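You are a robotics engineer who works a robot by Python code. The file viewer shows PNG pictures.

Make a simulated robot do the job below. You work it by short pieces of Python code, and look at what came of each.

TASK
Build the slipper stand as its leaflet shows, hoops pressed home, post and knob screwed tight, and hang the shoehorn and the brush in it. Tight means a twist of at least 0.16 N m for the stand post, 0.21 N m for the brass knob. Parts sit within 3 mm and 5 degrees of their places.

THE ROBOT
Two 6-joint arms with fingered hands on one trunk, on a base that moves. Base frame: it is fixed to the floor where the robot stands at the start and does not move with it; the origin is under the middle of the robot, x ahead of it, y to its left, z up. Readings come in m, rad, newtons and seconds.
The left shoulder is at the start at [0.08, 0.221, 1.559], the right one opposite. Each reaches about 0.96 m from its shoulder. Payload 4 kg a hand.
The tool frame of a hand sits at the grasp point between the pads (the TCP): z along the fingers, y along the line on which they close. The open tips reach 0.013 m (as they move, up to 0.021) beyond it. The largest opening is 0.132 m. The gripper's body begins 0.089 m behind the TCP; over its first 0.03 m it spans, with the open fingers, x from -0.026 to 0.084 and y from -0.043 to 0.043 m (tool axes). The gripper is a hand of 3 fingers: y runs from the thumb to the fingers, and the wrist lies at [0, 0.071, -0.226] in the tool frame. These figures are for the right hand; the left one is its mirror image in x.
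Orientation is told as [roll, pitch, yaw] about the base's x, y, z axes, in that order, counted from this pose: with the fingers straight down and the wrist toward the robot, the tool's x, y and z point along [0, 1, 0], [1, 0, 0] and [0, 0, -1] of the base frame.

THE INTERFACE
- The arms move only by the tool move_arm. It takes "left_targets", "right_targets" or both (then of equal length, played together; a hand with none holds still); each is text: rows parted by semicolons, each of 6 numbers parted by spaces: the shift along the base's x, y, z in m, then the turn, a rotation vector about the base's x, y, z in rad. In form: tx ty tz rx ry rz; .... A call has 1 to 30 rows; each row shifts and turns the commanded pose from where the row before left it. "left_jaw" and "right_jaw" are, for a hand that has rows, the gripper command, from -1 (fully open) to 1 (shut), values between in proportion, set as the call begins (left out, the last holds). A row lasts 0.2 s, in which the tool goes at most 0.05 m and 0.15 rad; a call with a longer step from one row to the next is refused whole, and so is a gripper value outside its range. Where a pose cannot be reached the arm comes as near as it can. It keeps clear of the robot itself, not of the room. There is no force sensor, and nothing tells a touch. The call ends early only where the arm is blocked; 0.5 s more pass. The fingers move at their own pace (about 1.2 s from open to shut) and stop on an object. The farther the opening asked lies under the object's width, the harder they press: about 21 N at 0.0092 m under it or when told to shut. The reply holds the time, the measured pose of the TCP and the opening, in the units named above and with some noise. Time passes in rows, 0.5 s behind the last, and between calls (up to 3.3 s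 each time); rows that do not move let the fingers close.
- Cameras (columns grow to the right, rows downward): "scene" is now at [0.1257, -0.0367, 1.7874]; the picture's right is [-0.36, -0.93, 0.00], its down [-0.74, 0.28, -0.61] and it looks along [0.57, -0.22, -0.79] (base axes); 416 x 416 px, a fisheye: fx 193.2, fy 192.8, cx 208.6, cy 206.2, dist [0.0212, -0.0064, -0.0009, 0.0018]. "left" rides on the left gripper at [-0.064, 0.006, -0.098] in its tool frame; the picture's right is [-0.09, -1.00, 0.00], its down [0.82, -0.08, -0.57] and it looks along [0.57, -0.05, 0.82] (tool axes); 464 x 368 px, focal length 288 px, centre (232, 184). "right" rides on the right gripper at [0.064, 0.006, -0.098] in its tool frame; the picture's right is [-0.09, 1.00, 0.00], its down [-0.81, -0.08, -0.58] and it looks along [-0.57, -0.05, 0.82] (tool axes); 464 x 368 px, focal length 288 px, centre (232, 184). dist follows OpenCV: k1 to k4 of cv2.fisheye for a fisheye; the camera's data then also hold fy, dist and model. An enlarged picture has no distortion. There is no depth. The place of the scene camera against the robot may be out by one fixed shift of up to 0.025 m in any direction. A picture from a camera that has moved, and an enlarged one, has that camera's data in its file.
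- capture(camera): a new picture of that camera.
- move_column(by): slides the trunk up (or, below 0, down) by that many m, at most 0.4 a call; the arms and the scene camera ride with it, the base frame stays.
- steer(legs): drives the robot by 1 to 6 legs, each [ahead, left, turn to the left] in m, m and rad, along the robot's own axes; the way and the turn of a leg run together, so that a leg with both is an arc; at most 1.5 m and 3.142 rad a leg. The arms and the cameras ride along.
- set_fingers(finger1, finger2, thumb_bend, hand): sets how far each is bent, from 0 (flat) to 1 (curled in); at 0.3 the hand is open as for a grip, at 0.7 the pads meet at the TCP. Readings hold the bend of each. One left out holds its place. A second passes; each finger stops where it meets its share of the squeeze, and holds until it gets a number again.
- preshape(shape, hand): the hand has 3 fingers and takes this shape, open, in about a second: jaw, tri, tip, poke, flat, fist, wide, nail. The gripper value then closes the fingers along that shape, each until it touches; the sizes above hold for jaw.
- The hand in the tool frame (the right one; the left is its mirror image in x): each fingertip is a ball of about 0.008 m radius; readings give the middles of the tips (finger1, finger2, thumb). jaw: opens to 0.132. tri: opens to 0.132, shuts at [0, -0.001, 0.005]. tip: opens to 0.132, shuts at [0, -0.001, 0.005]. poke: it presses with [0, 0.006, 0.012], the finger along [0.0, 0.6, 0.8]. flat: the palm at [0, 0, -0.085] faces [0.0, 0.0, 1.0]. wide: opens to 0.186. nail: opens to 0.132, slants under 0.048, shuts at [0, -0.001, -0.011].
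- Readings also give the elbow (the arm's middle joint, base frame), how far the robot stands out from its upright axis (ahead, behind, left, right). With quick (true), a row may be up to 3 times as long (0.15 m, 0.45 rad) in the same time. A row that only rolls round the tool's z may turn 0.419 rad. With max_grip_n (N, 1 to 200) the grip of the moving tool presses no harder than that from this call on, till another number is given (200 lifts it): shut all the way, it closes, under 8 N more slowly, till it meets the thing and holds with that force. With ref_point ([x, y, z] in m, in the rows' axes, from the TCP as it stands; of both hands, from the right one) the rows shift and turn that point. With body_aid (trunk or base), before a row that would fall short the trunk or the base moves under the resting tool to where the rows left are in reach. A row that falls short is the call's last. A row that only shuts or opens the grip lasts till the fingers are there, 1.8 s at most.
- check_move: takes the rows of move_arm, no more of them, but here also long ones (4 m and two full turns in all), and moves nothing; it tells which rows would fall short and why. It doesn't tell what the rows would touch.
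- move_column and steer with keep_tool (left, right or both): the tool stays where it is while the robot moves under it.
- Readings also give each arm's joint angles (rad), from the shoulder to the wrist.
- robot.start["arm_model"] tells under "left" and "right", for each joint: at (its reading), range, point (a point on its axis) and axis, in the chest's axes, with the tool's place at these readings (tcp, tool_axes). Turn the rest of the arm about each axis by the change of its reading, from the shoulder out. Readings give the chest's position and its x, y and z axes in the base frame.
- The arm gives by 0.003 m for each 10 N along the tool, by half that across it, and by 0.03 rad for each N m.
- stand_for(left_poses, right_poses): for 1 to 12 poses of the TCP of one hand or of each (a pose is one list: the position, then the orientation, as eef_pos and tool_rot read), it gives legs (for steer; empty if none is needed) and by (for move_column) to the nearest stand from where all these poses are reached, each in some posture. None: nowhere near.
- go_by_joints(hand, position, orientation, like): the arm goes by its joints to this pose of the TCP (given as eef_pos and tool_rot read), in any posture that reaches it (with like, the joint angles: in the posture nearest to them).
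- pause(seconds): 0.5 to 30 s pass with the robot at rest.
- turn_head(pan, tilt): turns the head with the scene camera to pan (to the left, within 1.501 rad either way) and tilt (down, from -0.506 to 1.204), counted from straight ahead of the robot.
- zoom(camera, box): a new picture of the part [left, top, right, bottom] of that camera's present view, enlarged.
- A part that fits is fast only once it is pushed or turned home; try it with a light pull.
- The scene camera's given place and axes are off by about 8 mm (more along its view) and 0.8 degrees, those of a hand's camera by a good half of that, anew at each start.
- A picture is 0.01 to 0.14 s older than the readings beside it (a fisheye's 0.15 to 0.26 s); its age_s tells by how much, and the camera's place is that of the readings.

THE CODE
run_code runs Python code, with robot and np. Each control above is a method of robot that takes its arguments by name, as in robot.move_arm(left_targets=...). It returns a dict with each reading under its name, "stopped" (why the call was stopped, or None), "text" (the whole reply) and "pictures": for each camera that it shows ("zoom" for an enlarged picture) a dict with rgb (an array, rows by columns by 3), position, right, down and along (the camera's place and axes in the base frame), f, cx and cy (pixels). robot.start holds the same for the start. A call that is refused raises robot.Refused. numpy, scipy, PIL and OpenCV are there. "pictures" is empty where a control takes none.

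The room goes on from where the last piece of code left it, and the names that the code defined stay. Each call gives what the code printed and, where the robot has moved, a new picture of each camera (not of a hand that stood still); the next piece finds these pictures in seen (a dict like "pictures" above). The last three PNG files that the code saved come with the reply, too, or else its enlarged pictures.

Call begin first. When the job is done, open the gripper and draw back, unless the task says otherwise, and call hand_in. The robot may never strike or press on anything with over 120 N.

Request:
begin()

```text
The code runs in /workdir/runs/start0.
time: 0.0
left_eef_pos: [0.6616, 0.1588, 1.0225]
left_tool_rot: [0.002, -0.002, 0.001]
left_finger_gap: 0.1319
left_shape: jaw
left_bend: [0.3, 0.3, 0.3]
left_fingertips: [[-0.0119, 0.074, 0.0054], [0.0117, 0.0742, 0.0049], [-0.0005, -0.0748, 0.0043]]
left_joint angles: [-0.094, 1.011, 0.0, 0.248, 0.065, -1.951, 0.096]
left_elbow: [0.4147, 0.1894, 1.3901]
right_eef_pos: [0.3066, -0.5798, 0.9407]
right_tool_rot: [0.001, 0.002, 0.002]
right_finger_gap: 0.1319
right_shape: jaw
right_bend: [0.3, 0.3, 0.3]
right_fingertips: [[0.0123, 0.0737, 0.0047], [-0.0116, 0.0732, 0.0045], [0.0001, -0.0751, 0.0042]]
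right_joint angles: [0.883, 0.229, 0.0, 1.353, -0.576, -2.0, -1.014]
right_elbow: [0.1575, -0.3127, 1.2031]
trunk travel left (down, up): [-0.812, 0.028]
robot x, y, heading: [0.0024, 0.0018, -0.002]
stands out: [0.79, 0.29, 0.297, 0.636]
chest position: [0.0051, -0.0018, 1.5593]
chest axes: [[1.0, 0.0, -0.0029], [0.0, 1.0, 0.001], [0.0029, -0.001, 1.0]]
head pan, tilt: [-0.368, 0.908]
at 0 s; pictures: scene, right, left
```

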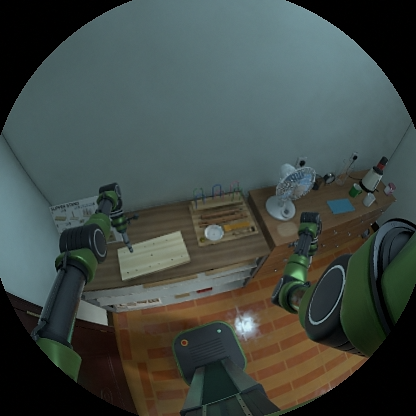

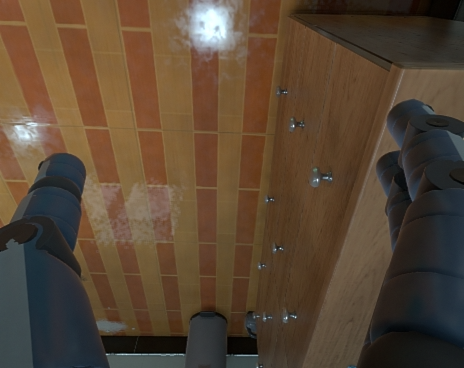

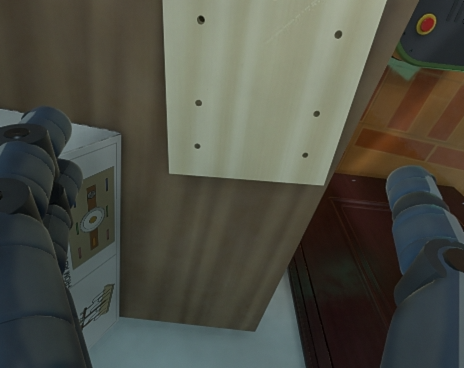

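```python
from PIL import Image
import cv2, json
print({k:(v if k not in('pictures',) else None) for k,v in robot.start.items()})
def sv(p,name,scale=1):
    im=Image.fromarray(p['rgb'] if isinstance(p,dict) else p)
    if scale!=1: im=im.resize((int(im.width*scale),int(im.height*scale)),Image.LANCZOS)
    im.save(name)
r=robot.zoom(camera='scene',box=[180,170,270,260]); z1=r['pictures']['zoom']; sv(z1,'z1.png')
print({k:v for k,v in z1.items() if k!='rgb'}, z1['rgb'].shape)
r=robot.zoom(camera='scene',box=[40,180,130,270]); z2=r['pictures']['zoom']; sv(z2,'z2.png')
r=robot.zoom(camera='scene',box=[105,210,200,305]); z3=r['pictures']['zoom']; sv(z3,'z3.png')
```

```text
{'stopped': None, 'text': 'time: 0.0\nleft_eef_pos: [0.6616, 0.1588, 1.0225]\nleft_tool_rot: [0.002, -0.002, 0.001]\nleft_finger_gap: 0.1319\nleft_shape: jaw\nleft_bend: [0.3, 0.3, 0.3]\nleft_fingertips: [[-0.0119, 0.074, 0.0054], [0.0117, 0.0742, 0.0049], [-0.0005, -0.0748, 0.0043]]\nleft_joint angles: [-0.094, 1.011, 0.0, 0.248, 0.065, -1.951, 0.096]\nleft_elbow: [0.4147, 0.1894, 1.3901]\nright_eef_pos: [0.3066, -0.5798, 0.9407]\nright_tool_rot: [0.001, 0.002, 0.002]\nright_finger_gap: 0.1319\nright_shape: jaw\nright_bend: [0.3, 0.3, 0.3]\nright_fingertips: [[0.0123, 0.0737, 0.0047], [-0.0116, 0.0732, 0.0045], [0.0001, -0.0751, 0.0042]]\nright_joint angles: [0.883, 0.229, 0.0, 1.353, -0.576, -2.0, -1.014]\nright_elbow: [0.1575, -0.3127, 1.2031]\ntrunk travel left (down, up): [-0.812, 0.028]\nrobot x, y, heading: [0.0024, 0.0018, -0.002]\nstands out: [0.79, 0.29, 0.297, 0.636]\nchest position: [0.0051, -0.0018, 1.5593]\nchest axes: [[1.0, 0.0, -0.0029], [0.0, 1.0, 0.001], [0.0029, -0.001, 1.0]]\nhead pan, tilt: [-0.368, 0.908]', 'time': 0.0, 'left_eef_pos': [0.6616, 0.1588, 1.0225], 'left_tool_rot': [0.002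, -0.002, 0.001], 'left_finger_gap': 0.1319, 'left_shape': 'jaw', 'left_bend': [0.3, 0.3, 0.3], 'left_fingertips': [[-0.0119, 0.074, 0.0054], [0.0117, 0.0742, 0.0049], [-0.0005, -0.0748, 0.0043]], 'left_joint angles': [-0.094, 1.011, 0.0, 0.248, 0.065, -1.951, 0.096], 'left_elbow': [0.4147, 0.1894, 1.3901], 'right_eef_pos': [0.3066, -0.5798, 0.9407], 'right_tool_rot': [0.001, 0.002, 0.002], 'right_finger_gap': 0.1319, 'right_shape': 'jaw', 'right_bend': [0.3, 0.3, 0.3], 'right_fingertips': [[0.0123, 0.0737, 0.0047], [-0.0116, 0.0732, 0.0045], [0.0001, -0.0751, 0.0042]], 'right_joint angles': [0.883, 0.229, 0.0, 1.353, -0.576, -2.0, -1.014], 'right_elbow': [0.1575, -0.3127, 1.2031], 'trunk travel left (down, up)': [-0.812, 0.028], 'robot x, y, heading': [0.0024, 0.0018, -0.002], 'stands out': [0.79, 0.29, 0.297, 0.636], 'chest position': [0.0051, -0.0018, 1.5593], 'chest axes': [[1.0, 0.0, -0.0029], [0.0, 1.0, 0.001], [0.0029, -0.001, 1.0]], 'head pan, tilt': [-0.368, 0.908], 'pictures': None, 'arm_model': {'left': {'at': [-0.0939, 1.01107, 0.0, 0.24853, 0.06475, -1.95058, 0.09634], 'range': [[-1.8675, 1.8675], [-1.15192, 2.16421], [0.0, 0.0], [0.03491, 2.56563], [-2.86234, 2.86234], [-2.00713, 2.00713], [-3.00197, 3.00197]], 'point': [[0.0751, 0.2225, 0.1037], [0.0754, 0.2224, 0.0001], [0.1705, 0.2134, -0.0593], [0.4123, 0.1906, -0.1658], [0.5047, 0.1818, -0.2352], [0.7253, 0.161, -0.3057], [0.6807, 0.1609, -0.3597]], 'axis': [[-0.0029, 0.001, 1.0], [-0.0938, -0.9956, 0.0007], [0.0, 0.0, 0.0], [-0.0938, -0.9956, 0.0007], [-0.9486, 0.0896, 0.3034], [-0.0741, -0.9953, 0.0624], [0.6374, 0.0009, 0.7705]], 'slides': [False, False, False, False, False, False, False], 'tcp': [0.6562, 0.1607, -0.5318], 'tool_axes': [[0.0, 1.0, -0.0011], [1.0, 0.0, 0.007], [0.007, -0.0011, -1.0]]},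 'right': {'at': [0.88244, 0.22934, 0.0, 1.35228, -0.57596, -1.99945, -1.01421], 'range': [[-1.8675, 1.8675], [-1.15192, 2.16421], [0.0, 0.0], [0.03491, 2.56563], [-2.86234, 2.86234], [-2.00713, 2.00713], [-3.00197, 3.00197]], 'point': [[0.0751, -0.2191, 0.1042], [0.0754, -0.2192, 0.0006], [0.092, -0.2391, -0.1089], [0.1541, -0.314, -0.3556], [0.224, -0.3988, -0.3921], [0.3717, -0.5784, -0.389], [0.327, -0.5785, -0.4428]], 'axis': [[0.0029, -0.001, -1.0], [-0.7723, -0.6353, -0.0016], [0.0, 0.0, 0.0], [-0.7723, -0.6353, -0.0016], [0.6352, -0.7722, 0.0135], [-0.6531, -0.5277, 0.5432], [-0.6391, -0.0008, -0.7691]], 'slides': [False, False, False, False, False, False, False], 'tcp': [0.3021, -0.5787, -0.6149], 'tool_axes': [[0.0, 1.0, -0.001], [1.0, 0.0, 0.0048], [0.0048, -0.001, -1.0]]}}}
{'position': array([ 0.1257, -0.0367,  1.7874]), 'right': array([-3.601e-01, -9.329e-01,  1.000e-04]), 'down': array([-0.7374,  0.2845, -0.6127]), 'along': array([ 0.5715, -0.2207, -0.7903]), 'f': 845.9, 'cx': 130.0, 'cy': 165.6, 'age_s': 0.234} (416, 416, 3)
at 0 s; pictures: z1.png, z2.png, z3.png
```

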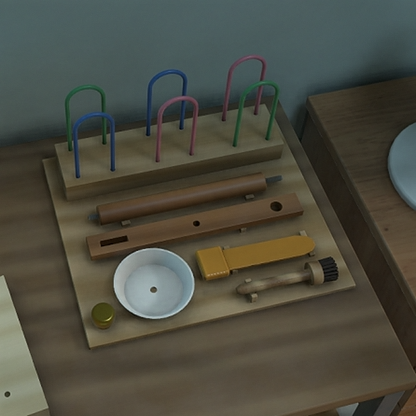

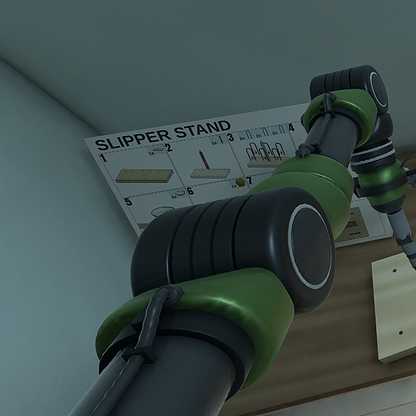

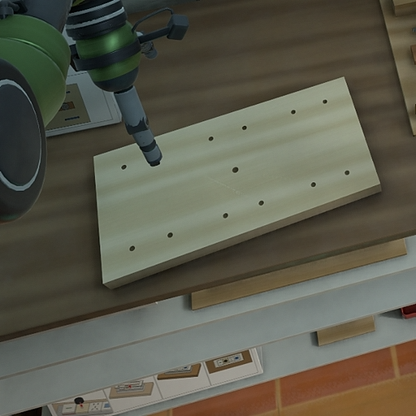

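```python
from scipy.spatial.transform import Rotation as Rot
R0=np.array([[0,1,0],[1,0,0],[0,0,-1.]]).T
def rpy2R(rpy): return Rot.from_euler('xyz',rpy).as_matrix()@R0
def R2rpy(R): return Rot.from_matrix(R@R0.T).as_euler('xyz')
S={'last':robot.start}
def upd(r):
    if 'left_eef_pos' in r: S['last']=r
    return r
def pose(h,r=None):
    r=r or S['last']; return np.array(r[h+'_eef_pos']),rpy2R(r[h+'_tool_rot'])
def st(r=None,hs=('left','right')):
    r=r or S['last']
    for h in hs: print(h,r[h+'_eef_pos'],r[h+'_tool_rot'],'gap',r[h+'_finger_gap'],'q',r[h+'_joint angles'])
    print('t',r['time'],'stopped',r['stopped'],'base',r['robot x, y, heading'],'chest',r['chest position'])
def rows2s(rows): return '; '.join(' '.join('%.5f'%v for v in x) for x in rows)
def mkrows(dp,rv,step=0.04,rstep=0.12):
    dp=np.array(dp,float); rv=np.array(rv,float)
    n=max(1,int(np.ceil(np.linalg.norm(dp)/step-1e-6)),int(np.ceil(np.linalg.norm(rv)/rstep-1e-6)))
    return [np.r_[dp/n,rv/n]]*n
def rel(h,dp=(0,0,0),rv=(0,0,0),step=0.04,rstep=0.12,jaw=None,**kw):
    rows=mkrows(dp,rv,step,rstep)
    r=None
    for i in range(0,len(rows),30):
        a={h+'_targets':rows2s(rows[i:i+30])}
        if jaw is not None: a[h+'_jaw']=jaw
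        r=upd(robot.move_arm(**a,**kw))
        if r['stopped']: print('STOPPED',r['stopped']); break
    return r
def goto(h,p=None,R=None,**kw):
    p0,Rc=pose(h)
    dp=np.zeros(3) if p is None else np.array(p)-p0
    rv=np.zeros(3) if R is None else Rot.from_matrix(R@Rc.T).as_rotvec()
    return rel(h,dp,rv,**kw)
def chk(h,p,R):
    p0,Rc=pose(h)
    dp=np.array(p)-p0; rv=Rot.from_matrix(R@Rc.T).as_rotvec()
    r=robot.check_move(**{h+'_targets':rows2s([np.r_[dp,rv]])})
    return r['text']
print(chk('left',[0.40,0.45,1.10],R0))
print(chk('left',[0.35,0.55,1.05],R0))
```

```text
left hand would fall short: row 1 (row 1: joint 5 at its end (1 is at the shoulder); short by 0.395 m and 0.0 rad; no clear posture reaches the last pose from here; it does with the base 0.45 m ahead and 0.0 to the left; with body_aid the robot looks for a place from which the rows are in reach)
left fingertips at the last pose, as now bent (base frame): [[0.471, 0.439, 1.098], [0.471, 0.463, 1.098], [0.322, 0.451, 1.099]]
left hand would fall short: row 1 (row 1: joint 5 at its end (1 is at the shoulder); short by 0.496 m and 0.0 rad; no clear posture reaches the last pose from here; it does with the base 0.3 m ahead and 0.0 to the left; it does with the tool turned by [0.367, -0.367, 0.0] rad about the base axes; with body_aid the robot looks for a place from which the rows are in reach)
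left fingertips at the last pose, as now bent (base frame): [[0.421, 0.539, 1.048], [0.421, 0.563, 1.048], [0.272, 0.551, 1.049]]
at 0 s; pictures: scene
```

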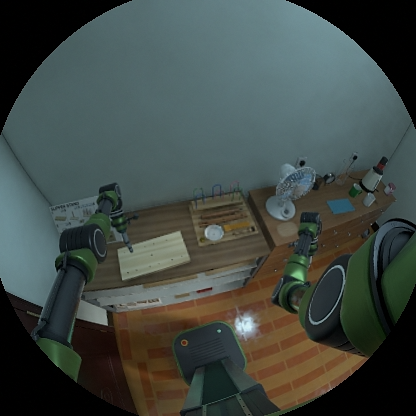

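```python
from scipy.optimize import least_squares
AM=robot.start['arm_model']
IDX=[0,1,3,4,5,6]
def rodr(a,t):
    a=a/np.linalg.norm(a); K=np.array([[0,-a[2],a[1]],[a[2],0,-a[0]],[-a[1],a[0],0]])
    return np.eye(3)+np.sin(t)*K+(1-np.cos(t))*K@K
AMn={h:dict(at=np.array(AM[h]['at']),pt=np.array(AM[h]['point']),ax=np.array(AM[h]['axis']),tcp=np.array(AM[h]['tcp']),R=np.array(AM[h]['tool_axes']).T,rng=np.array(AM[h]['range'])) for h in AM}
def fkc(h,q,full=False):
    m=AMn[h]; R=np.eye(3); t=np.zeros(3); pts=[];axs=[]
    for i in IDX:
        pts.append(R@m['pt'][i]+t); axs.append(R@m['ax'][i])
        Ri=rodr(m['ax'][i],q[i]-m['at'][i]); ti=m['pt'][i]-Ri@m['pt'][i]
        t=R@ti+t; R=R@Ri
    p=R@m['tcp']+t; Rt=R@m['R']
    return (p,Rt,pts,axs) if full else (p,Rt)
def chest(r=None):
    r=r or S['last']; return np.array(r['chest position']),np.array(r['chest axes']).T
def fk(h,q,ch=None):
    c,Rc=ch or chest(); p,R=fkc(h,q); return c+Rc@p,Rc@R
def ik1(h,p,R,q0,ch=None,iters=60):
    c,Rc=ch or chest(); pt=Rc.T@(np.array(p)-c); Rt=Rc.T@R
    q=np.array(q0,float); lo,hi=AMn[h]['rng'].T
    for k in range(iters):
        pp,RR,pts,axs=fkc(h,q,True)
        e=np.r_[pt-pp,0.3*Rot.from_matrix(Rt@RR.T).as_rotvec()]
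        if np.linalg.norm(e)<2e-4: return q,True
        J=np.array([np.r_[np.cross(a,pp-o),0.3*a] for o,a in zip(pts,axs)]).T
        dq=np.linalg.solve(J.T@J+1e-4*np.eye(6),J.T@e)
        m=np.abs(dq).max()
        if m>0.4: dq*=0.4/m
        q[IDX]+=dq; q=np.clip(q,lo,hi)
    return q,False
def ikall(h,p,R,ch=None):
    # analytic-ish seeds
    sols=[]
    for q4 in (-2.2,-0.8,0.8,2.2):
        for q5 in (-1.2,1.2):
            for q6 in (-2,0,2):
                q,ok=ik1(h,p,R,[0,0.6,0,1.0,q4,q5,q6],ch,iters=30)
                if ok and not any(np.abs(q-s).max()<0.05 for s in sols): sols.append(q)
    return sols
def margin(h,q):
    lo,hi=AMn[h]['rng'].T; return np.minimum(q-lo,hi-q)[IDX].min()
def Ryaw(y): return rpy2R([0,0,y])
np.set_printoptions(precision=4,suppress=True,linewidth=160)
import time
t=time.time()
for h in('left','right'):
    print(fk(h,S['last'][h+'_joint angles']))
for yaw in np.arange(-180,180,30):
    s=ikall('left',[0.6,0.1,0.95],Ryaw(np.radians(yaw)))
    print(yaw,[np.round(x[IDX],2).tolist() for x in s])
print(time.time()-t)
```

```text
(array([0.6594, 0.1593, 1.0256]), array([[ 0.0003,  1.    ,  0.0031],
       [ 1.    , -0.0003, -0.0005],
       [-0.0005,  0.0031, -1.    ]]))
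(array([ 0.3051, -0.5799,  0.943 ]), array([[ 0.001 ,  1.    ,  0.0018],
       [ 1.    , -0.001 , -0.0001],
       [-0.0001,  0.0018, -1.    ]]))
-180 [[-0.26, 0.23, 1.37, -0.21, -0.93, -2.81]]
-150 [[-0.33, 0.28, 1.3, -0.56, -1.14, -2.17], [-0.33, 0.28, 1.3, 2.58, 1.14, 0.97]]
-120 [[-0.36, 0.39, 1.15, -0.69, -1.44, -1.67], [-0.36, 0.39, 1.14, 2.45, 1.44, 1.47]]
-90 [[-0.35, 0.52, 0.94, -0.65, -1.71, -1.23], [-0.35, 0.52, 0.94, 2.49, 1.71, 1.92]]
-60 [[-0.32, 0.65, 0.71, -0.47, -1.88, -0.76], [-0.32, 0.65, 0.71, 2.67, 1.88, 2.39]]
-30 [[-0.26, 0.76, 0.5, -0.18, -1.94, -0.27]]
0 [[-0.2, 0.77, 0.49, 0.14, -1.94, 0.21]]
30 [[-0.15, 0.67, 0.68, 0.43, -1.9, 0.69], [-0.15, 0.67, 0.68, -2.71, 1.9, -2.45]]
60 [[-0.11, 0.53, 0.91, 0.64, -1.73, 1.17], [-0.11, 0.53, 0.91, -2.5, 1.73, -1.97]]
90 [[-0.1, 0.4, 1.12, 0.7, -1.47, 1.61], [-0.1, 0.4, 1.12, -2.44, 1.47, -1.53]]
120 [[-0.12, 0.3, 1.28, 0.59, -1.18, 2.1], [-0.12, 0.3, 1.28, -2.55, 1.18, -1.04]]
150 [[-0.18, 0.23, 1.37, 0.27, -0.95, 2.72]]
8.23658537864685
at 0 s; pictures: none, as the robot has not moved
```

```python
D=np.radians
def pathok(h,poses,q0=None,ch=None,verbose=True):
    q=np.array(q0 if q0 is not None else S['last'][h+'_joint angles'],float)
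    pc,Rc=fk(h,q,ch); worst=9
    for p,R in poses:
        p=np.array(p); rv=Rot.from_matrix(R@Rc.T).as_rotvec()
        n=max(1,int(np.linalg.norm(p-pc)/0.04),int(np.linalg.norm(rv)/0.15))
        for k in range(1,n+1):
            q,ok=ik1(h,pc+(p-pc)*k/n,Rot.from_rotvec(rv*k/n).as_matrix()@Rc,q,ch)
            worst=min(worst,margin(h,q))
            if not ok:
                if verbose: print('fail at',pc+(p-pc)*k/n,np.round(q[IDX],2))
                return False
        pc,Rc=p,R
    if verbose: print('ok; min margin %.2f'%worst,np.round(q[IDX],2))
    return True
pathok('left',[([0.66,0.16,1.05],Ryaw(D(-60))),([0.55,0.40,1.08],Ryaw(D(-90)))])
pathok('left',[([0.66,0.16,1.05],Ryaw(D(-60))),([0.55,0.40,1.08],Ryaw(D(-90))),([0.3,0.55,1.08],Ryaw(D(-90)))])
```

```text
fail at [0.6596 0.1595 1.0337] [-0.13  0.93  0.44 -0.16 -2.01 -0.24]
fail at [0.6596 0.1595 1.0337] [-0.13  0.93  0.44 -0.16 -2.01 -0.24]
at 0 s; pictures: none, as the robot has not moved
```

```python
P=[([0.66,0.16,1.02],Ryaw(D(-90))),([0.60,0.30,1.05],Ryaw(D(-100)))]
pathok('left',P)
P=[([0.68,0.16,1.01],Ryaw(D(-90))),([0.60,0.30,1.05],Ryaw(D(-100)))]
pathok('left',P)
# geometry helpers
def ray(pic,u,v):
    x=(u-pic['cx'])/pic['f']; y=(v-pic['cy'])/pic.get('fy',pic['f'])
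    if pic.get('dist') is not None and 'fish' in str(pic.get('model','')):
        und=cv2.fisheye.undistortPoints(np.array([[[u,v]]],float),np.array([[pic['f'],0,pic['cx']],[0,pic['fy'],pic['cy']],[0,0,1.]]),np.array(pic['dist'],float))
        x,y=und[0,0]
    d=np.array(pic['right'])*x+np.array(pic['down'])*y+np.array(pic['along']); return np.array(pic['position']),d/np.linalg.norm(d)
def onz(pic,u,v,z):
    o,d=ray(pic,u,v); return o+d*(z-o[2])/d[2]
def proj(pic,P):
    d=np.array(P)-np.array(pic['position']); z=d@np.array(pic['along'])
    return np.stack([pic['cx']+pic['f']*(d@np.array(pic['right']))/z,pic['cy']+pic.get('fy',pic['f'])*(d@np.array(pic['down']))/z],-1)
def tri(obs):
    A=np.zeros((3,3));b=np.zeros(3); rs=[ray(*o) for o in obs]
    for o,d in rs: M=np.eye(3)-np.outer(d,d);A+=M;b+=M@o
    P=np.linalg.solve(A,b); return P,[round(float(np.linalg.norm(np.cross(P-o,d))),4) for o,d in rs]
L0=robot.start['pictures']['left']
print({k:v for k,v in robot.start['pictures']['scene'].items() if k!='rgb'})
print(tri([(L0,201,20),(z3,235,170)]))
print(tri([(L0,197,146),(z3,124,167)]))
print(tri([(L0,305,155),(z3,132,248)]))
print(tri([(L0,316,114),(z3,170,235)]))
print(tri([(L0,338,34),(z3,225,215)]))
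print(tri([(L0,201,20),(z3,211,138)]))
```

```text
fail at [0.6595 0.1594 1.0251] [-0.11  1.03  0.21 -0.03 -1.93 -0.05]
fail at [0.6615 0.1594 1.0241] [-0.11  1.02  0.22 -0.03 -1.93 -0.05]
{'position': array([ 0.1257, -0.0367,  1.7874]), 'right': array([-0.3601, -0.9329,  0.0001]), 'down': array([-0.7374,  0.2845, -0.6127]), 'along': array([ 0.5715, -0.2207, -0.7903]), 'f': 193.2, 'cx': 208.6, 'cy': 206.2, 'fy': 192.8, 'dist': array([ 0.0212, -0.0064, -0.0009,  0.0018]), 'model': 'fisheye', 'age_s': 0.234}
(array([0.7089, 0.1404, 0.6427]), [0.0049, 0.0049])
(array([0.696 , 0.269 , 0.7972]), [0.0001, 0.0001])
(array([0.5611, 0.2643, 0.8091]), [0.0015, 0.0015])
(array([0.5608, 0.2119, 0.808 ]), [0.0022, 0.0022])
(array([0.5609, 0.1316, 0.8106]), [0.0044, 0.0044])
(array([0.6943, 0.1327, 0.8018]), [0.0041, 0.0041])
at 0 s; pictures: none, as the robot has not moved
```

```python
def chkp(h,poses):
    pc,Rc=pose(h); rows=[]
    for p,R in poses:
        rows.append(np.r_[np.array(p)-pc,Rot.from_matrix(R@Rc.T).as_rotvec()]); pc,Rc=np.array(p),R
    return robot.check_move(**{h+'_targets':rows2s(rows)})['text']
P=[([0.66,0.16,1.01],Ryaw(D(-90))),([0.60,0.30,1.05],Ryaw(D(-100)))]
t=chkp('left',P);print(t)
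if 'fall short' not in t:
    for p,R in P: r=goto('left',p,R)
    st()
```

```text
every row is in reach
left fingertips at the last pose, as now bent (base frame): [[0.572, 0.23, 1.048], [0.596, 0.226, 1.048], [0.61, 0.375, 1.049]]
left [0.5996, 0.2989, 1.0501] [0.006, 0.0, -1.748] gap 0.1319 q [0.019, 0.347, 0.0, 1.503, -0.682, -1.655, -1.892]
right [0.3066, -0.5797, 0.9404] [0.001, 0.002, 0.002] gap 0.1319 q [0.881, 0.23, 0.0, 1.351, -0.578, -2.002, -1.016]
t 5.6 stopped None base [0.0024, 0.0018, -0.002] chest [0.0044, -0.0014, 1.5577]
at 6 s; pictures: scene, left
```

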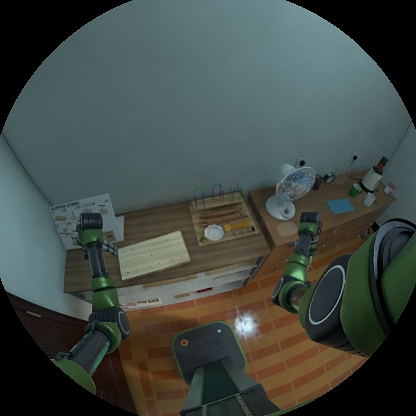

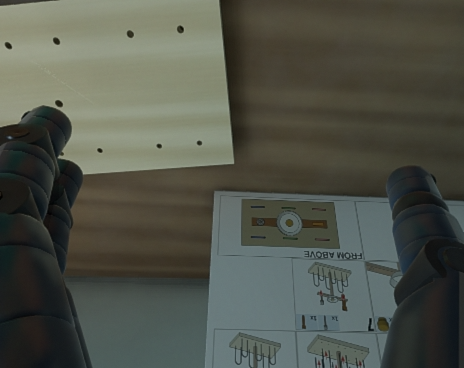

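```python
Rl=Rot.from_rotvec([0,-0.5,0]).as_matrix()@Ryaw(D(-90))
P=[([0.60,0.40,1.08],Rl)]
t=chkp('left',P);print(t)
if 'fall short' not in t:
    for p,R in P: r=goto('left',p,R)
    st()
    p=robot.capture(camera='left')['pictures']['left']
    sv(p['rgb'][::-1,::-1],'a.png',2)
```

```text
every row is in reach
left fingertips at the last pose, as now bent (base frame): [[0.592, 0.328, 1.069], [0.613, 0.328, 1.081], [0.602, 0.477, 1.076]]
left [0.6001, 0.4011, 1.0811] [0.496, 0.0, -1.566] gap 0.1319 q [0.264, 0.145, 0.0, 1.792, -0.572, -1.326, -1.682]
right [0.3063, -0.5793, 0.9408] [0.001, 0.002, 0.002] gap 0.1319 q [0.881, 0.232, 0.0, 1.349, -0.576, -2.002, -1.014]
t 7.1 stopped None base [0.0024, 0.0018, -0.002] chest [0.0034, -0.0006, 1.5571]
at 7 s; pictures: scene, left, a.png
```

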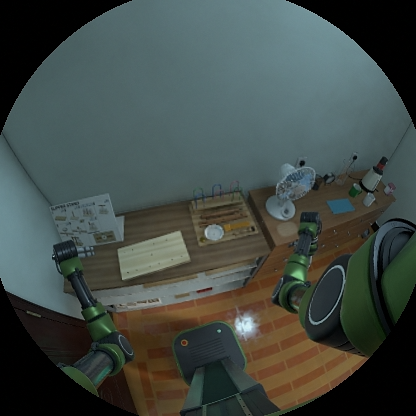

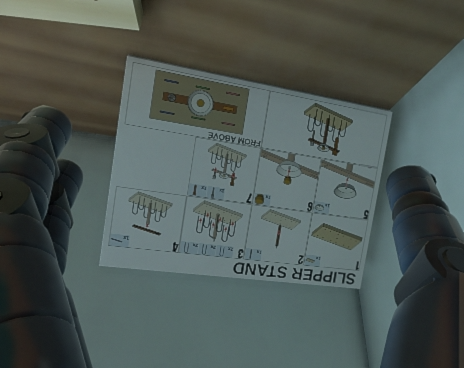

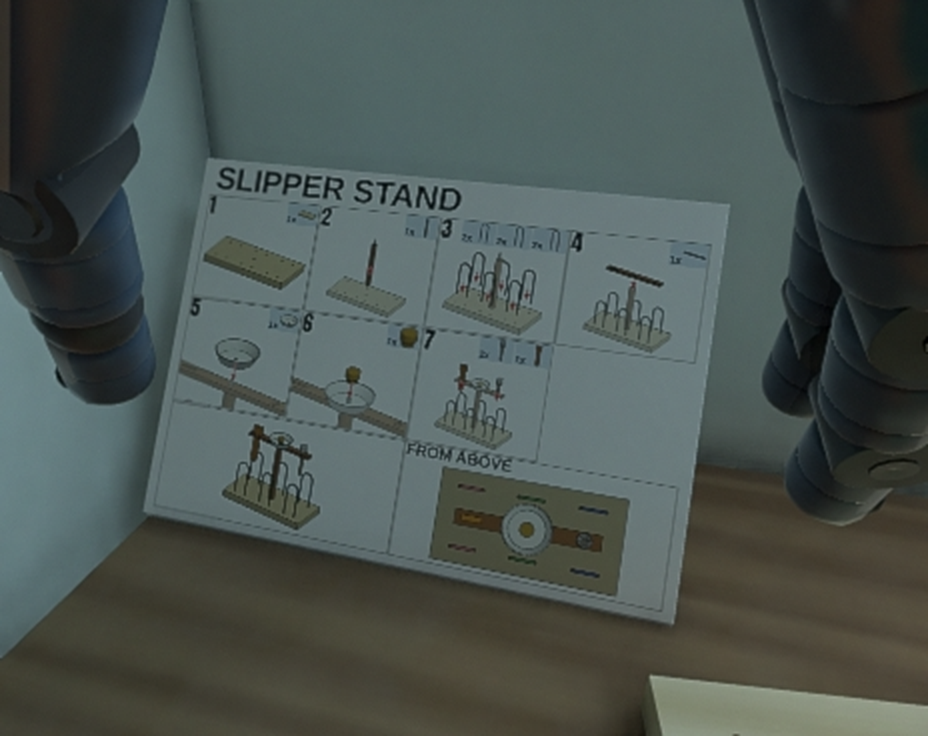

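```python
def zm(cam,box):
    return robot.zoom(camera=cam,box=[float(b) for b in box])['pictures']['zoom']
def enh(a,g=None):
    a=a.astype(float); hi=np.percentile(a,99.5); return np.clip(a/hi*255,0,255).astype(np.uint8)
def zflip(box): 
    z=zm('left',box); return enh(z['rgb'][::-1,::-1])
ims=[zflip(b) for b in ([305,205,375,275],[245,200,315,270],[178,193,248,263],[110,180,180,250])]
print([i.shape for i in ims])
sv(np.vstack([np.hstack(ims[:2]),np.hstack(ims[2:])]),'a.png',1.5)
ims=[zflip(b) for b in ([310,155,380,225],[252,145,322,215],[190,135,260,205],[300,92,370,162])]
sv(np.vstack([np.hstack(ims[:2]),np.hstack(ims[2:])]),'b.png',1.5)
sv(zflip([140,55,260,150]),'c.png',2)
```

```text
[(368, 464, 3), (368, 464, 3), (368, 464, 3), (368, 464, 3)]
at 7 s; pictures: a.png, b.png, c.png
```

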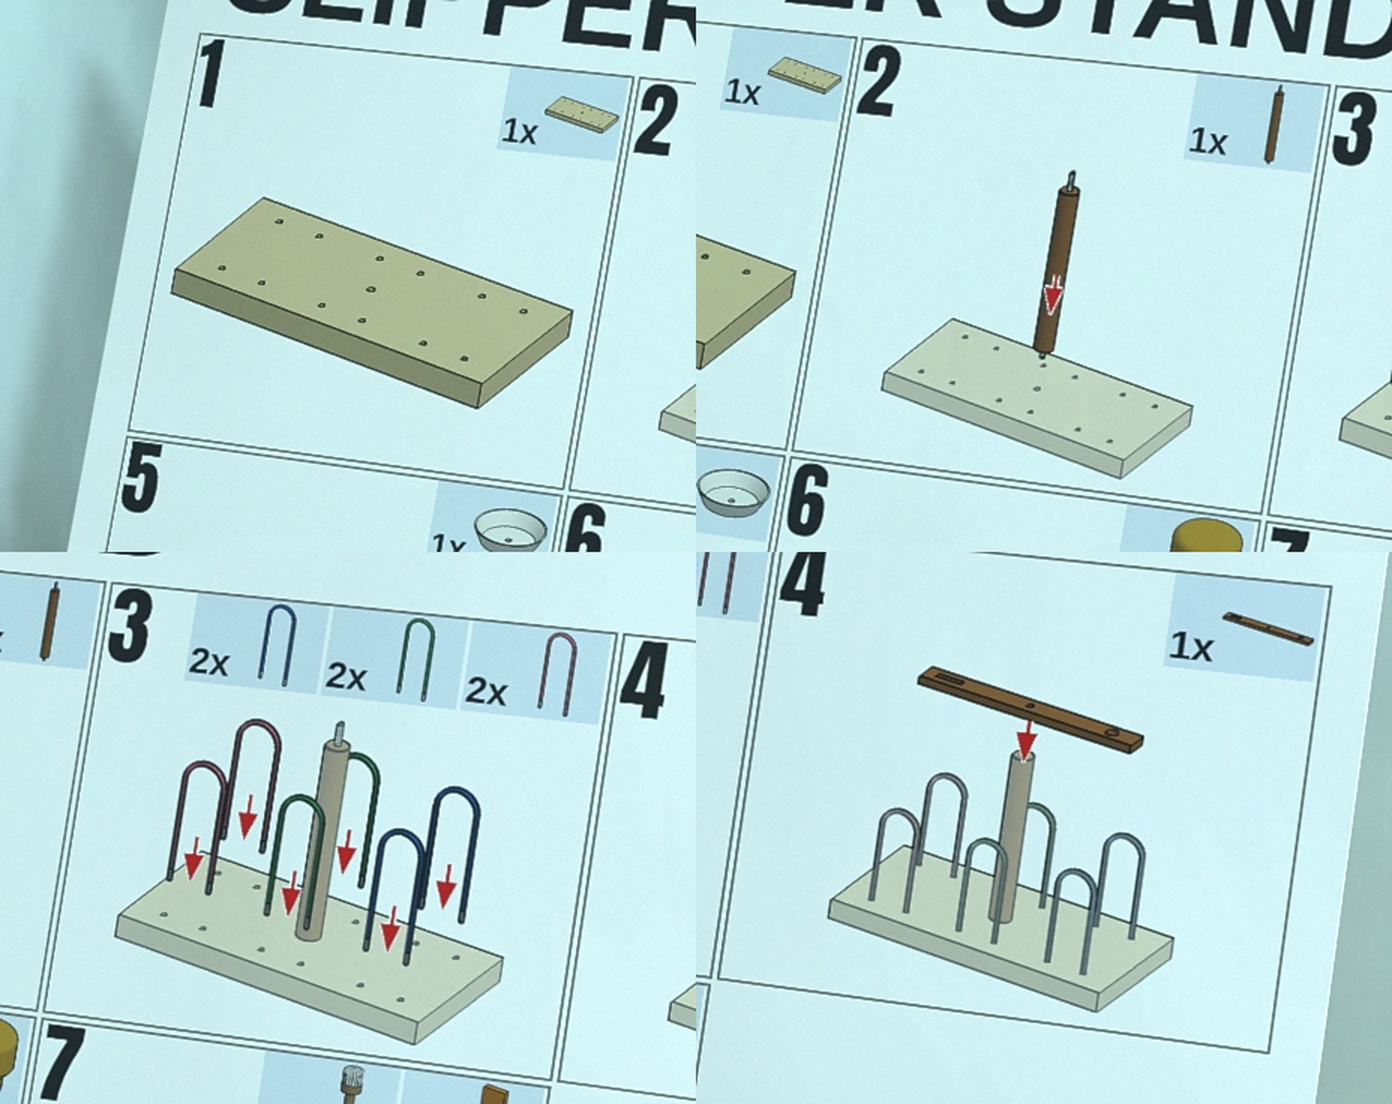

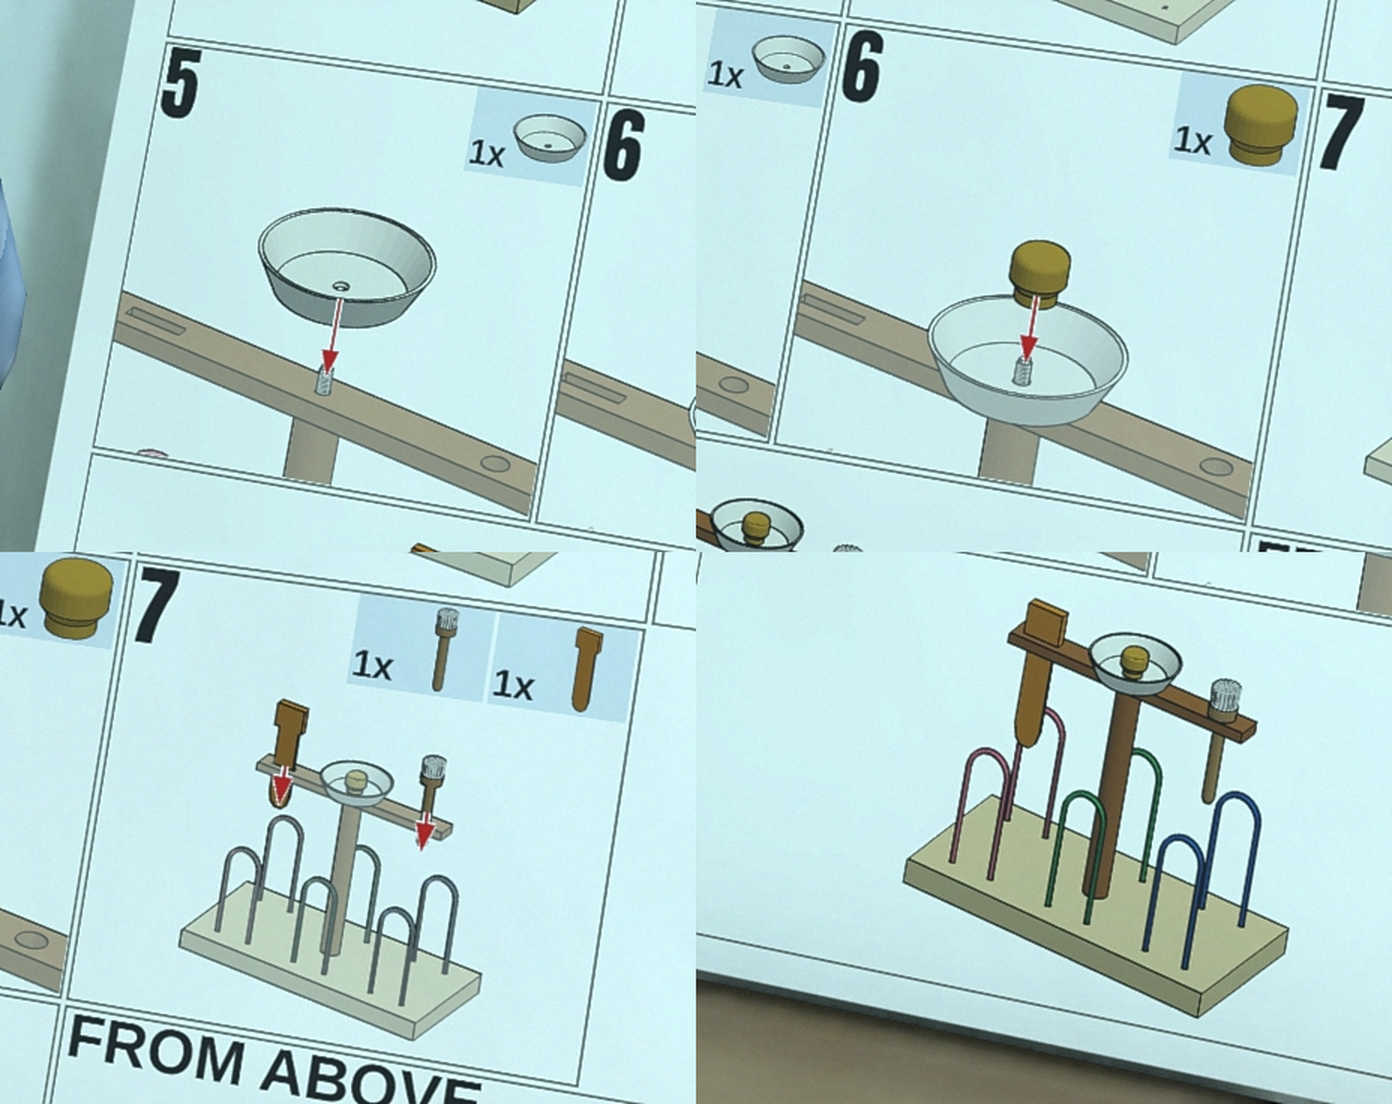

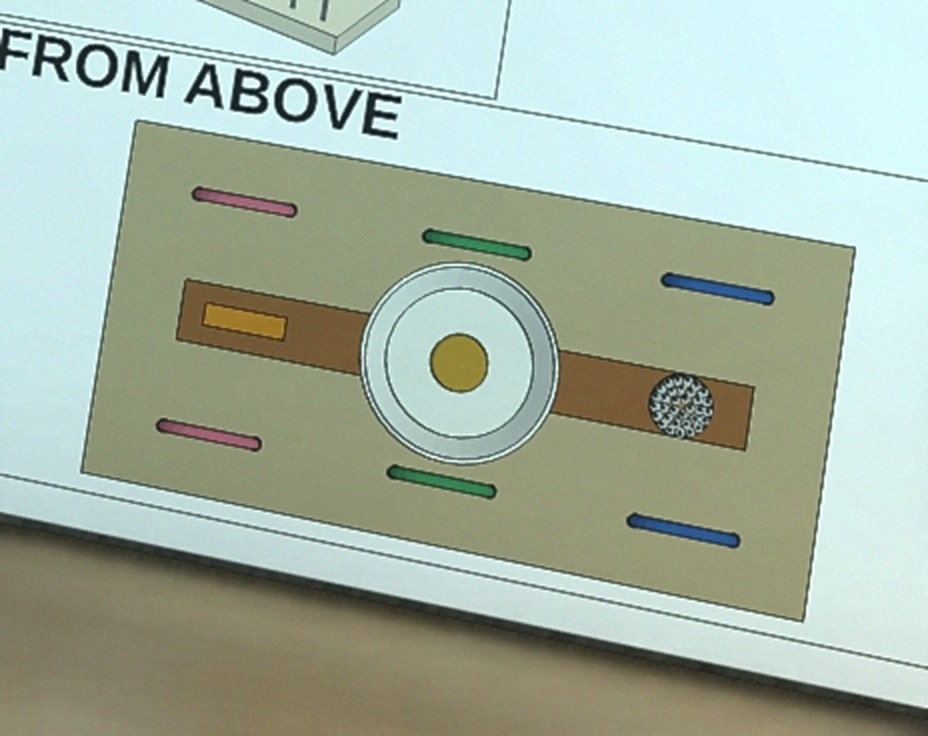

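```python
sc=robot.start['pictures']['scene']
for n,uv in dict(trayFL=(90,347),trayFR=(355,287),trayBL=(42,160),knob=(102,320),dish=(153,290),postL=(95,215),postR=(275,180)).items():
    print(n,onz(z1,*uv,0.80))
print('fan base',onz(sc,281,207,0.79),'fan head',onz(sc,296,183,1.05))
print('table corner',onz(sc,270,250,0.785),onz(sc,64,290,0.785),onz(sc,245,193,0.785))
P=[([0.32,-0.50,0.96],Ryaw(D(60))),([0.40,-0.35,1.03],Ryaw(D(100))),([0.55,-0.28,1.06],Ryaw(D(90)))]
print(chkp('right',P))
```

```text
trayFL [ 0.5868 -0.1605  0.8   ]
trayFR [ 0.5416 -0.5179  0.8   ]
trayBL [ 0.8966 -0.1943  0.8   ]
knob [ 0.6169 -0.1876  0.8   ]
dish [ 0.6341 -0.2657  0.8   ]
postL [ 0.7751 -0.2345  0.8   ]
postR [ 0.7388 -0.5001  0.8   ]
fan base [ 0.6629 -0.7729  0.79  ] fan head [ 0.6357 -0.7741  1.05  ]
table corner [ 0.4203 -0.5337  0.785 ] [0.567  0.7266 0.785 ] [ 0.8682 -0.5976  0.785 ]
every row is in reach
right fingertips at the last pose, as now bent (base frame): [[0.538, -0.206, 1.057], [0.562, -0.206, 1.057], [0.55, -0.355, 1.057]]
at 7 s; pictures: scene
```

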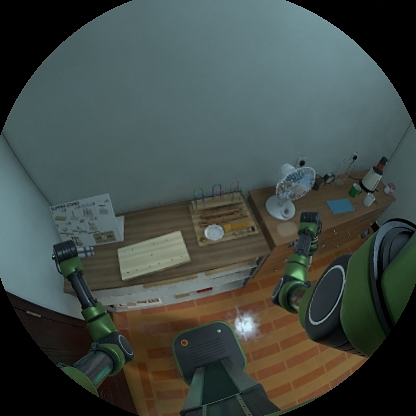

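```python
P=[([0.32,-0.50,0.96],Ryaw(D(60))),([0.40,-0.35,1.03],Ryaw(D(100))),([0.58,-0.34,1.06],Ryaw(D(90)))]
for p,R in P: r=goto('right',p,R)
st()
def cap(h):
    r=robot.capture(camera=h); upd(r); p=dict(r['pictures'][h]); 
    return p,r
p,r=cap('right'); print(r.keys()); print({k:v for k,v in p.items() if k!='rgb'})
sv(enh(p['rgb'][::-1,::-1]),'a.png',2)
```

```text
left [0.5997, 0.4033, 1.079] [0.496, 0.0, -1.566] gap 0.1319 q [0.264, 0.141, 0.0, 1.799, -0.574, -1.328, -1.684]
right [0.5797, -0.339, 1.0592] [0.002, -0.004, 1.571] gap 0.1319 q [0.094, 0.344, 0.0, 1.539, -0.707, -1.749, -1.845]
t 13.2 stopped None base [0.0024, 0.0018, -0.002] chest [0.0045, 0.0009, 1.5574]
dict_keys(['stopped', 'text', 'taken', 'pictures'])
{'position': array([ 0.5183, -0.3321,  1.1567]), 'right': array([0.0922, 0.9958, 0.0028]), 'down': array([ 0.8158, -0.0772,  0.5731]), 'along': array([ 0.571 , -0.0506, -0.8194]), 'f': 287.5, 'cx': 232.0, 'cy': 184.0, 'age_s': 0.114}
at 13 s; pictures: scene, right, a.png
```

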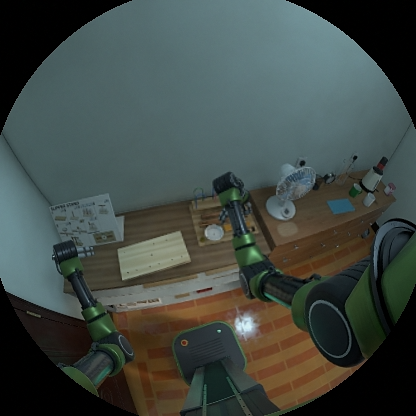

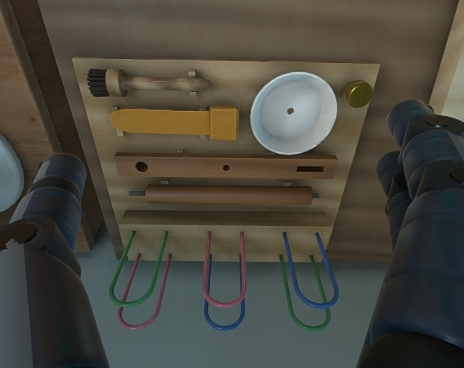

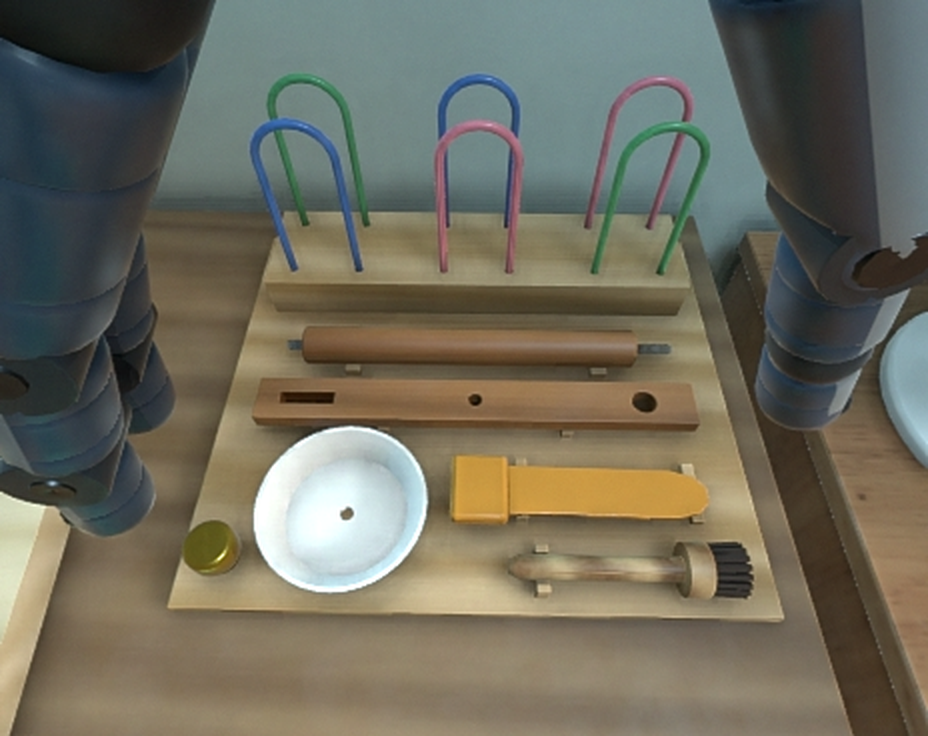

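```python
def zf(h,box,flip=True):
    z=zm(h,box); a=enh(z['rgb']); return a[::-1,::-1] if flip else a
def grid(ims,n=2):
    while len(ims)%n: ims=ims+[np.zeros_like(ims[0])]
    return np.vstack([np.hstack(ims[i:i+n]) for i in range(0,len(ims),n)])
sv(grid([zf('right',b) for b in ([270,145,350,210],[110,145,190,210],[320,60,400,125],[80,55,160,140])]),'a.png',1.5)
sv(grid([zf('right',b) for b in ([190,140,270,205],[170,65,250,145],[270,215,350,280],[270,275,350,340])]),'b.png',1.5)
```

```text
at 13 s; pictures: a.png, b.png
```

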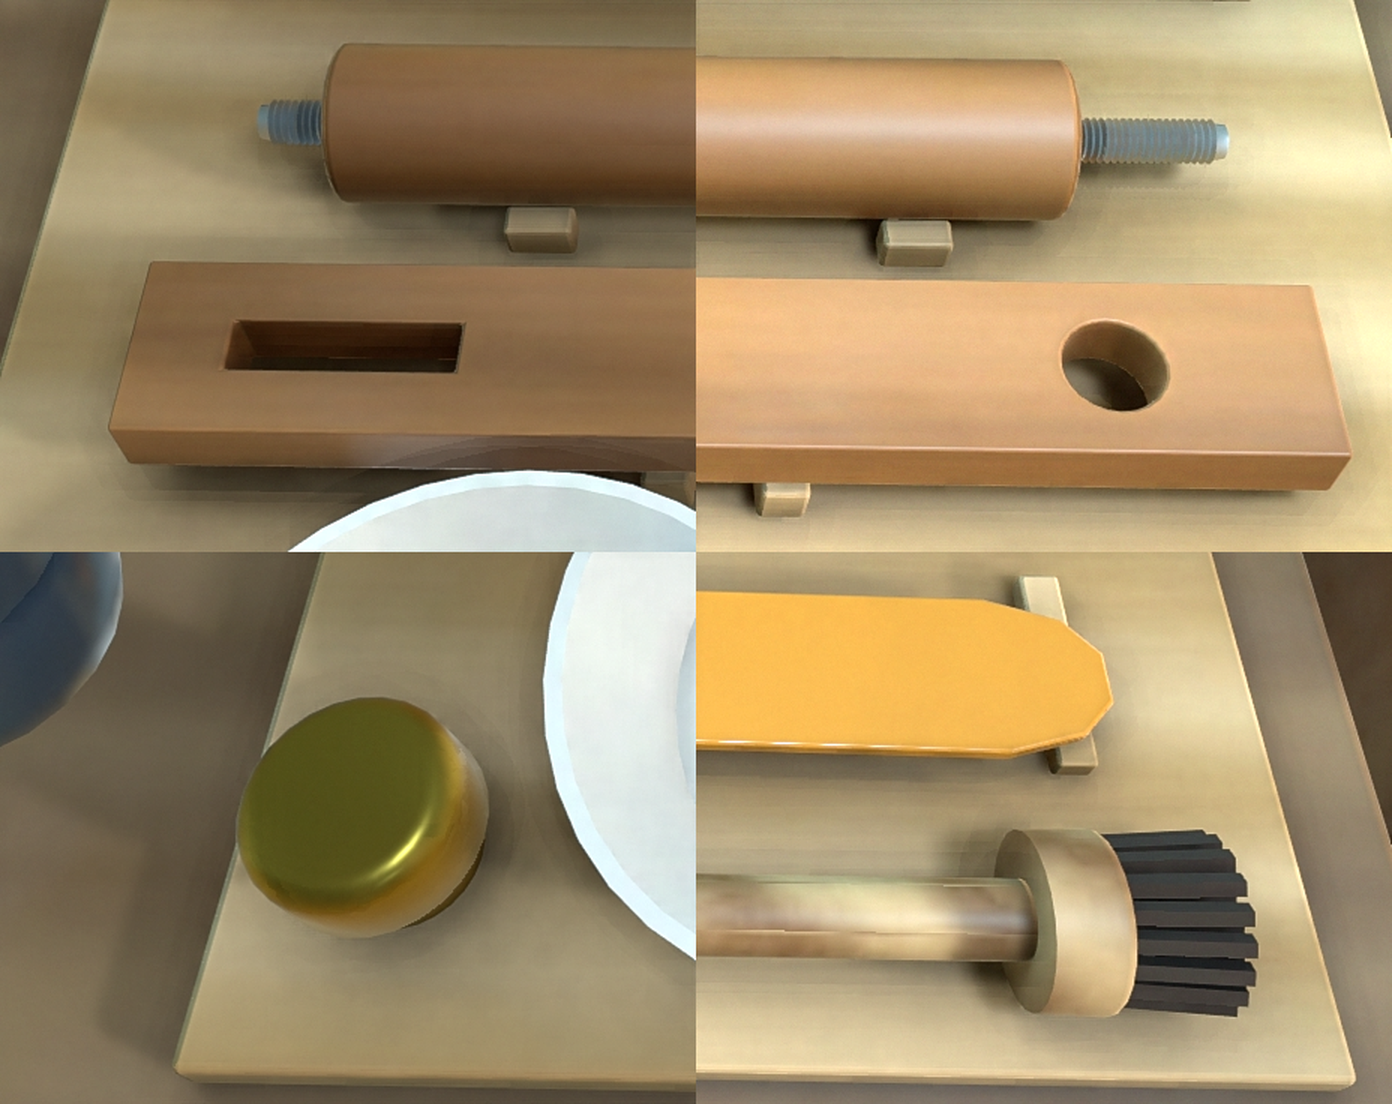

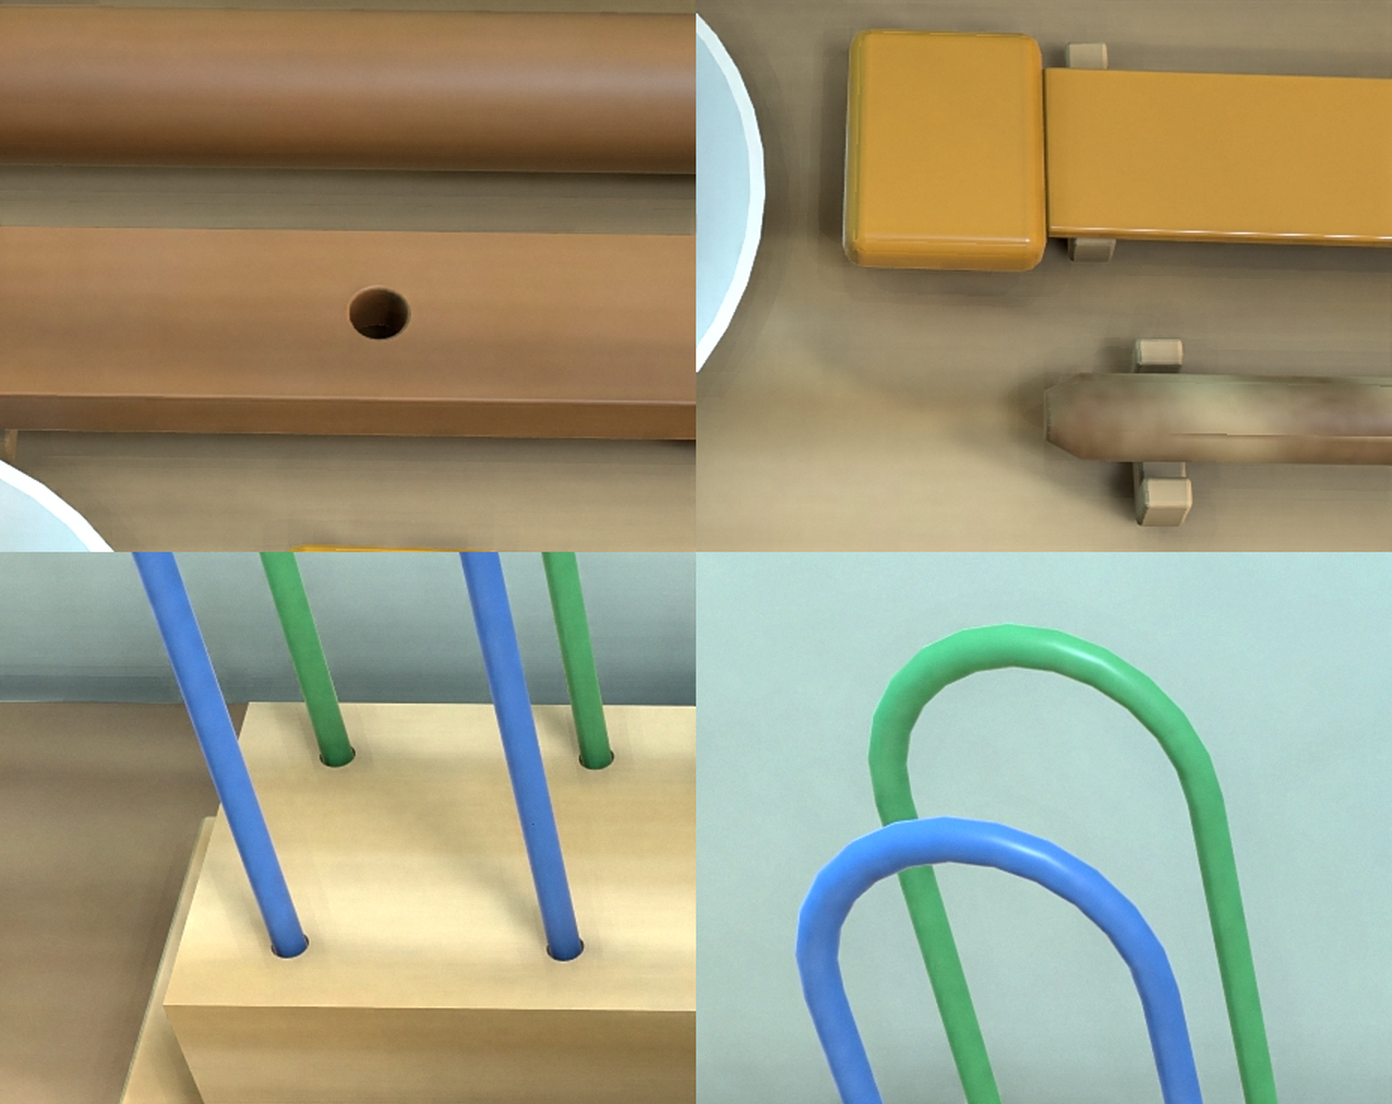

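```python
t=time.time()
for i in range(6):
    r=robot.capture(camera='right'); p=r['pictures']['right']
    print(p['position'],p['along'],p['right'],p['age_s'],r['text'][:80].replace('\n',' '))
print(time.time()-t)
t=time.time()
for i in range(6):
    r=upd(robot.pause(seconds=0.5)); print(r['right_eef_pos'],r['right_tool_rot'],r['right_joint angles'],r['right_finger_gap'],r['chest position'],r['robot x, y, heading'])
    p=robot.capture(camera='right')['pictures']['right']; pp,RR=pose('right')
    print('   ',RR.T@(p['position']-pp),RR.T@p['along'],RR.T@p['right'])
print(time.time()-t)
```

```text
[ 0.5183 -0.3321  1.1567] [ 0.571  -0.0506 -0.8194] [0.0922 0.9958 0.0028] 0.114 taken
[ 0.5183 -0.3321  1.1567] [ 0.571  -0.0506 -0.8194] [0.0922 0.9958 0.0028] 0.114 taken
[ 0.5183 -0.3321  1.1567] [ 0.571  -0.0506 -0.8194] [0.0922 0.9958 0.0028] 0.114 taken
[ 0.5183 -0.3321  1.1567] [ 0.571  -0.0506 -0.8194] [0.0922 0.9958 0.0028] 0.114 taken
[ 0.5183 -0.3321  1.1567] [ 0.571  -0.0506 -0.8194] [0.0922 0.9958 0.0028] 0.114 taken
[ 0.5183 -0.3321  1.1567] [ 0.571  -0.0506 -0.8194] [0.0922 0.9958 0.0028] 0.114 taken
4.291883945465088
[0.5799, -0.339, 1.0589] [0.0, -0.002, 1.573] [0.094, 0.342, 0.0, 1.539, -0.707, -1.747, -1.843] 0.1319 [0.0044, 0.0009, 1.5574] [0.0024, 0.0018, -0.002]
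    [ 0.0614  0.0073 -0.0974] [-0.5723 -0.054   0.8183] [-0.0939  0.9956 -0.    ]
[0.5791, -0.3384, 1.0597] [0.0, -0.002, 1.573] [0.094, 0.342, 0.0, 1.541, -0.707, -1.747, -1.843] 0.1319 [0.004, -0.0004, 1.5573] [0.0024, 0.0018, -0.002]
    [ 0.0635  0.0069 -0.0981] [-0.5734 -0.0569  0.8174] [-0.0948  0.9955  0.0028]
[0.5792, -0.3384, 1.0598] [0.0, -0.002, 1.573] [0.094, 0.342, 0.0, 1.541, -0.707, -1.747, -1.843] 0.1319 [0.0041, -0.0004, 1.5573] [0.0024, 0.0018, -0.002]
    [ 0.0635  0.0069 -0.0981] [-0.5736 -0.0569  0.8173] [-0.0948  0.9955  0.0028]
[0.5793, -0.3384, 1.0597] [0.0, -0.002, 1.573] [0.094, 0.342, 0.0, 1.541, -0.707, -1.747, -1.843] 0.1319 [0.0042, -0.0004, 1.5573] [0.0024, 0.0018, -0.002]
    [ 0.0636  0.0069 -0.0981] [-0.5734 -0.0569  0.8174] [-0.0948  0.9955  0.0028]
[0.5793, -0.3384, 1.0597] [0.0, -0.002, 1.573] [0.094, 0.342, 0.0, 1.541, -0.707, -1.747, -1.843] 0.1319 [0.0042, -0.0004, 1.5573] [0.0024, 0.0018, -0.002]
    [ 0.0636  0.0069 -0.0981] [-0.5734 -0.0569  0.8173] [-0.0948  0.9955  0.0028]
[0.5793, -0.3384, 1.0597] [0.0, -0.002, 1.573] [0.094, 0.342, 0.0, 1.541, -0.707, -1.747, -1.843] 0.1319 [0.0042, -0.0004, 1.5573] [0.0024, 0.0018, -0.002]
    [ 0.0636  0.0069 -0.0981] [-0.5735 -0.0569  0.8173] [-0.0948  0.9955  0.0028]
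10.881391763687134
at 16 s; pictures: scene
```

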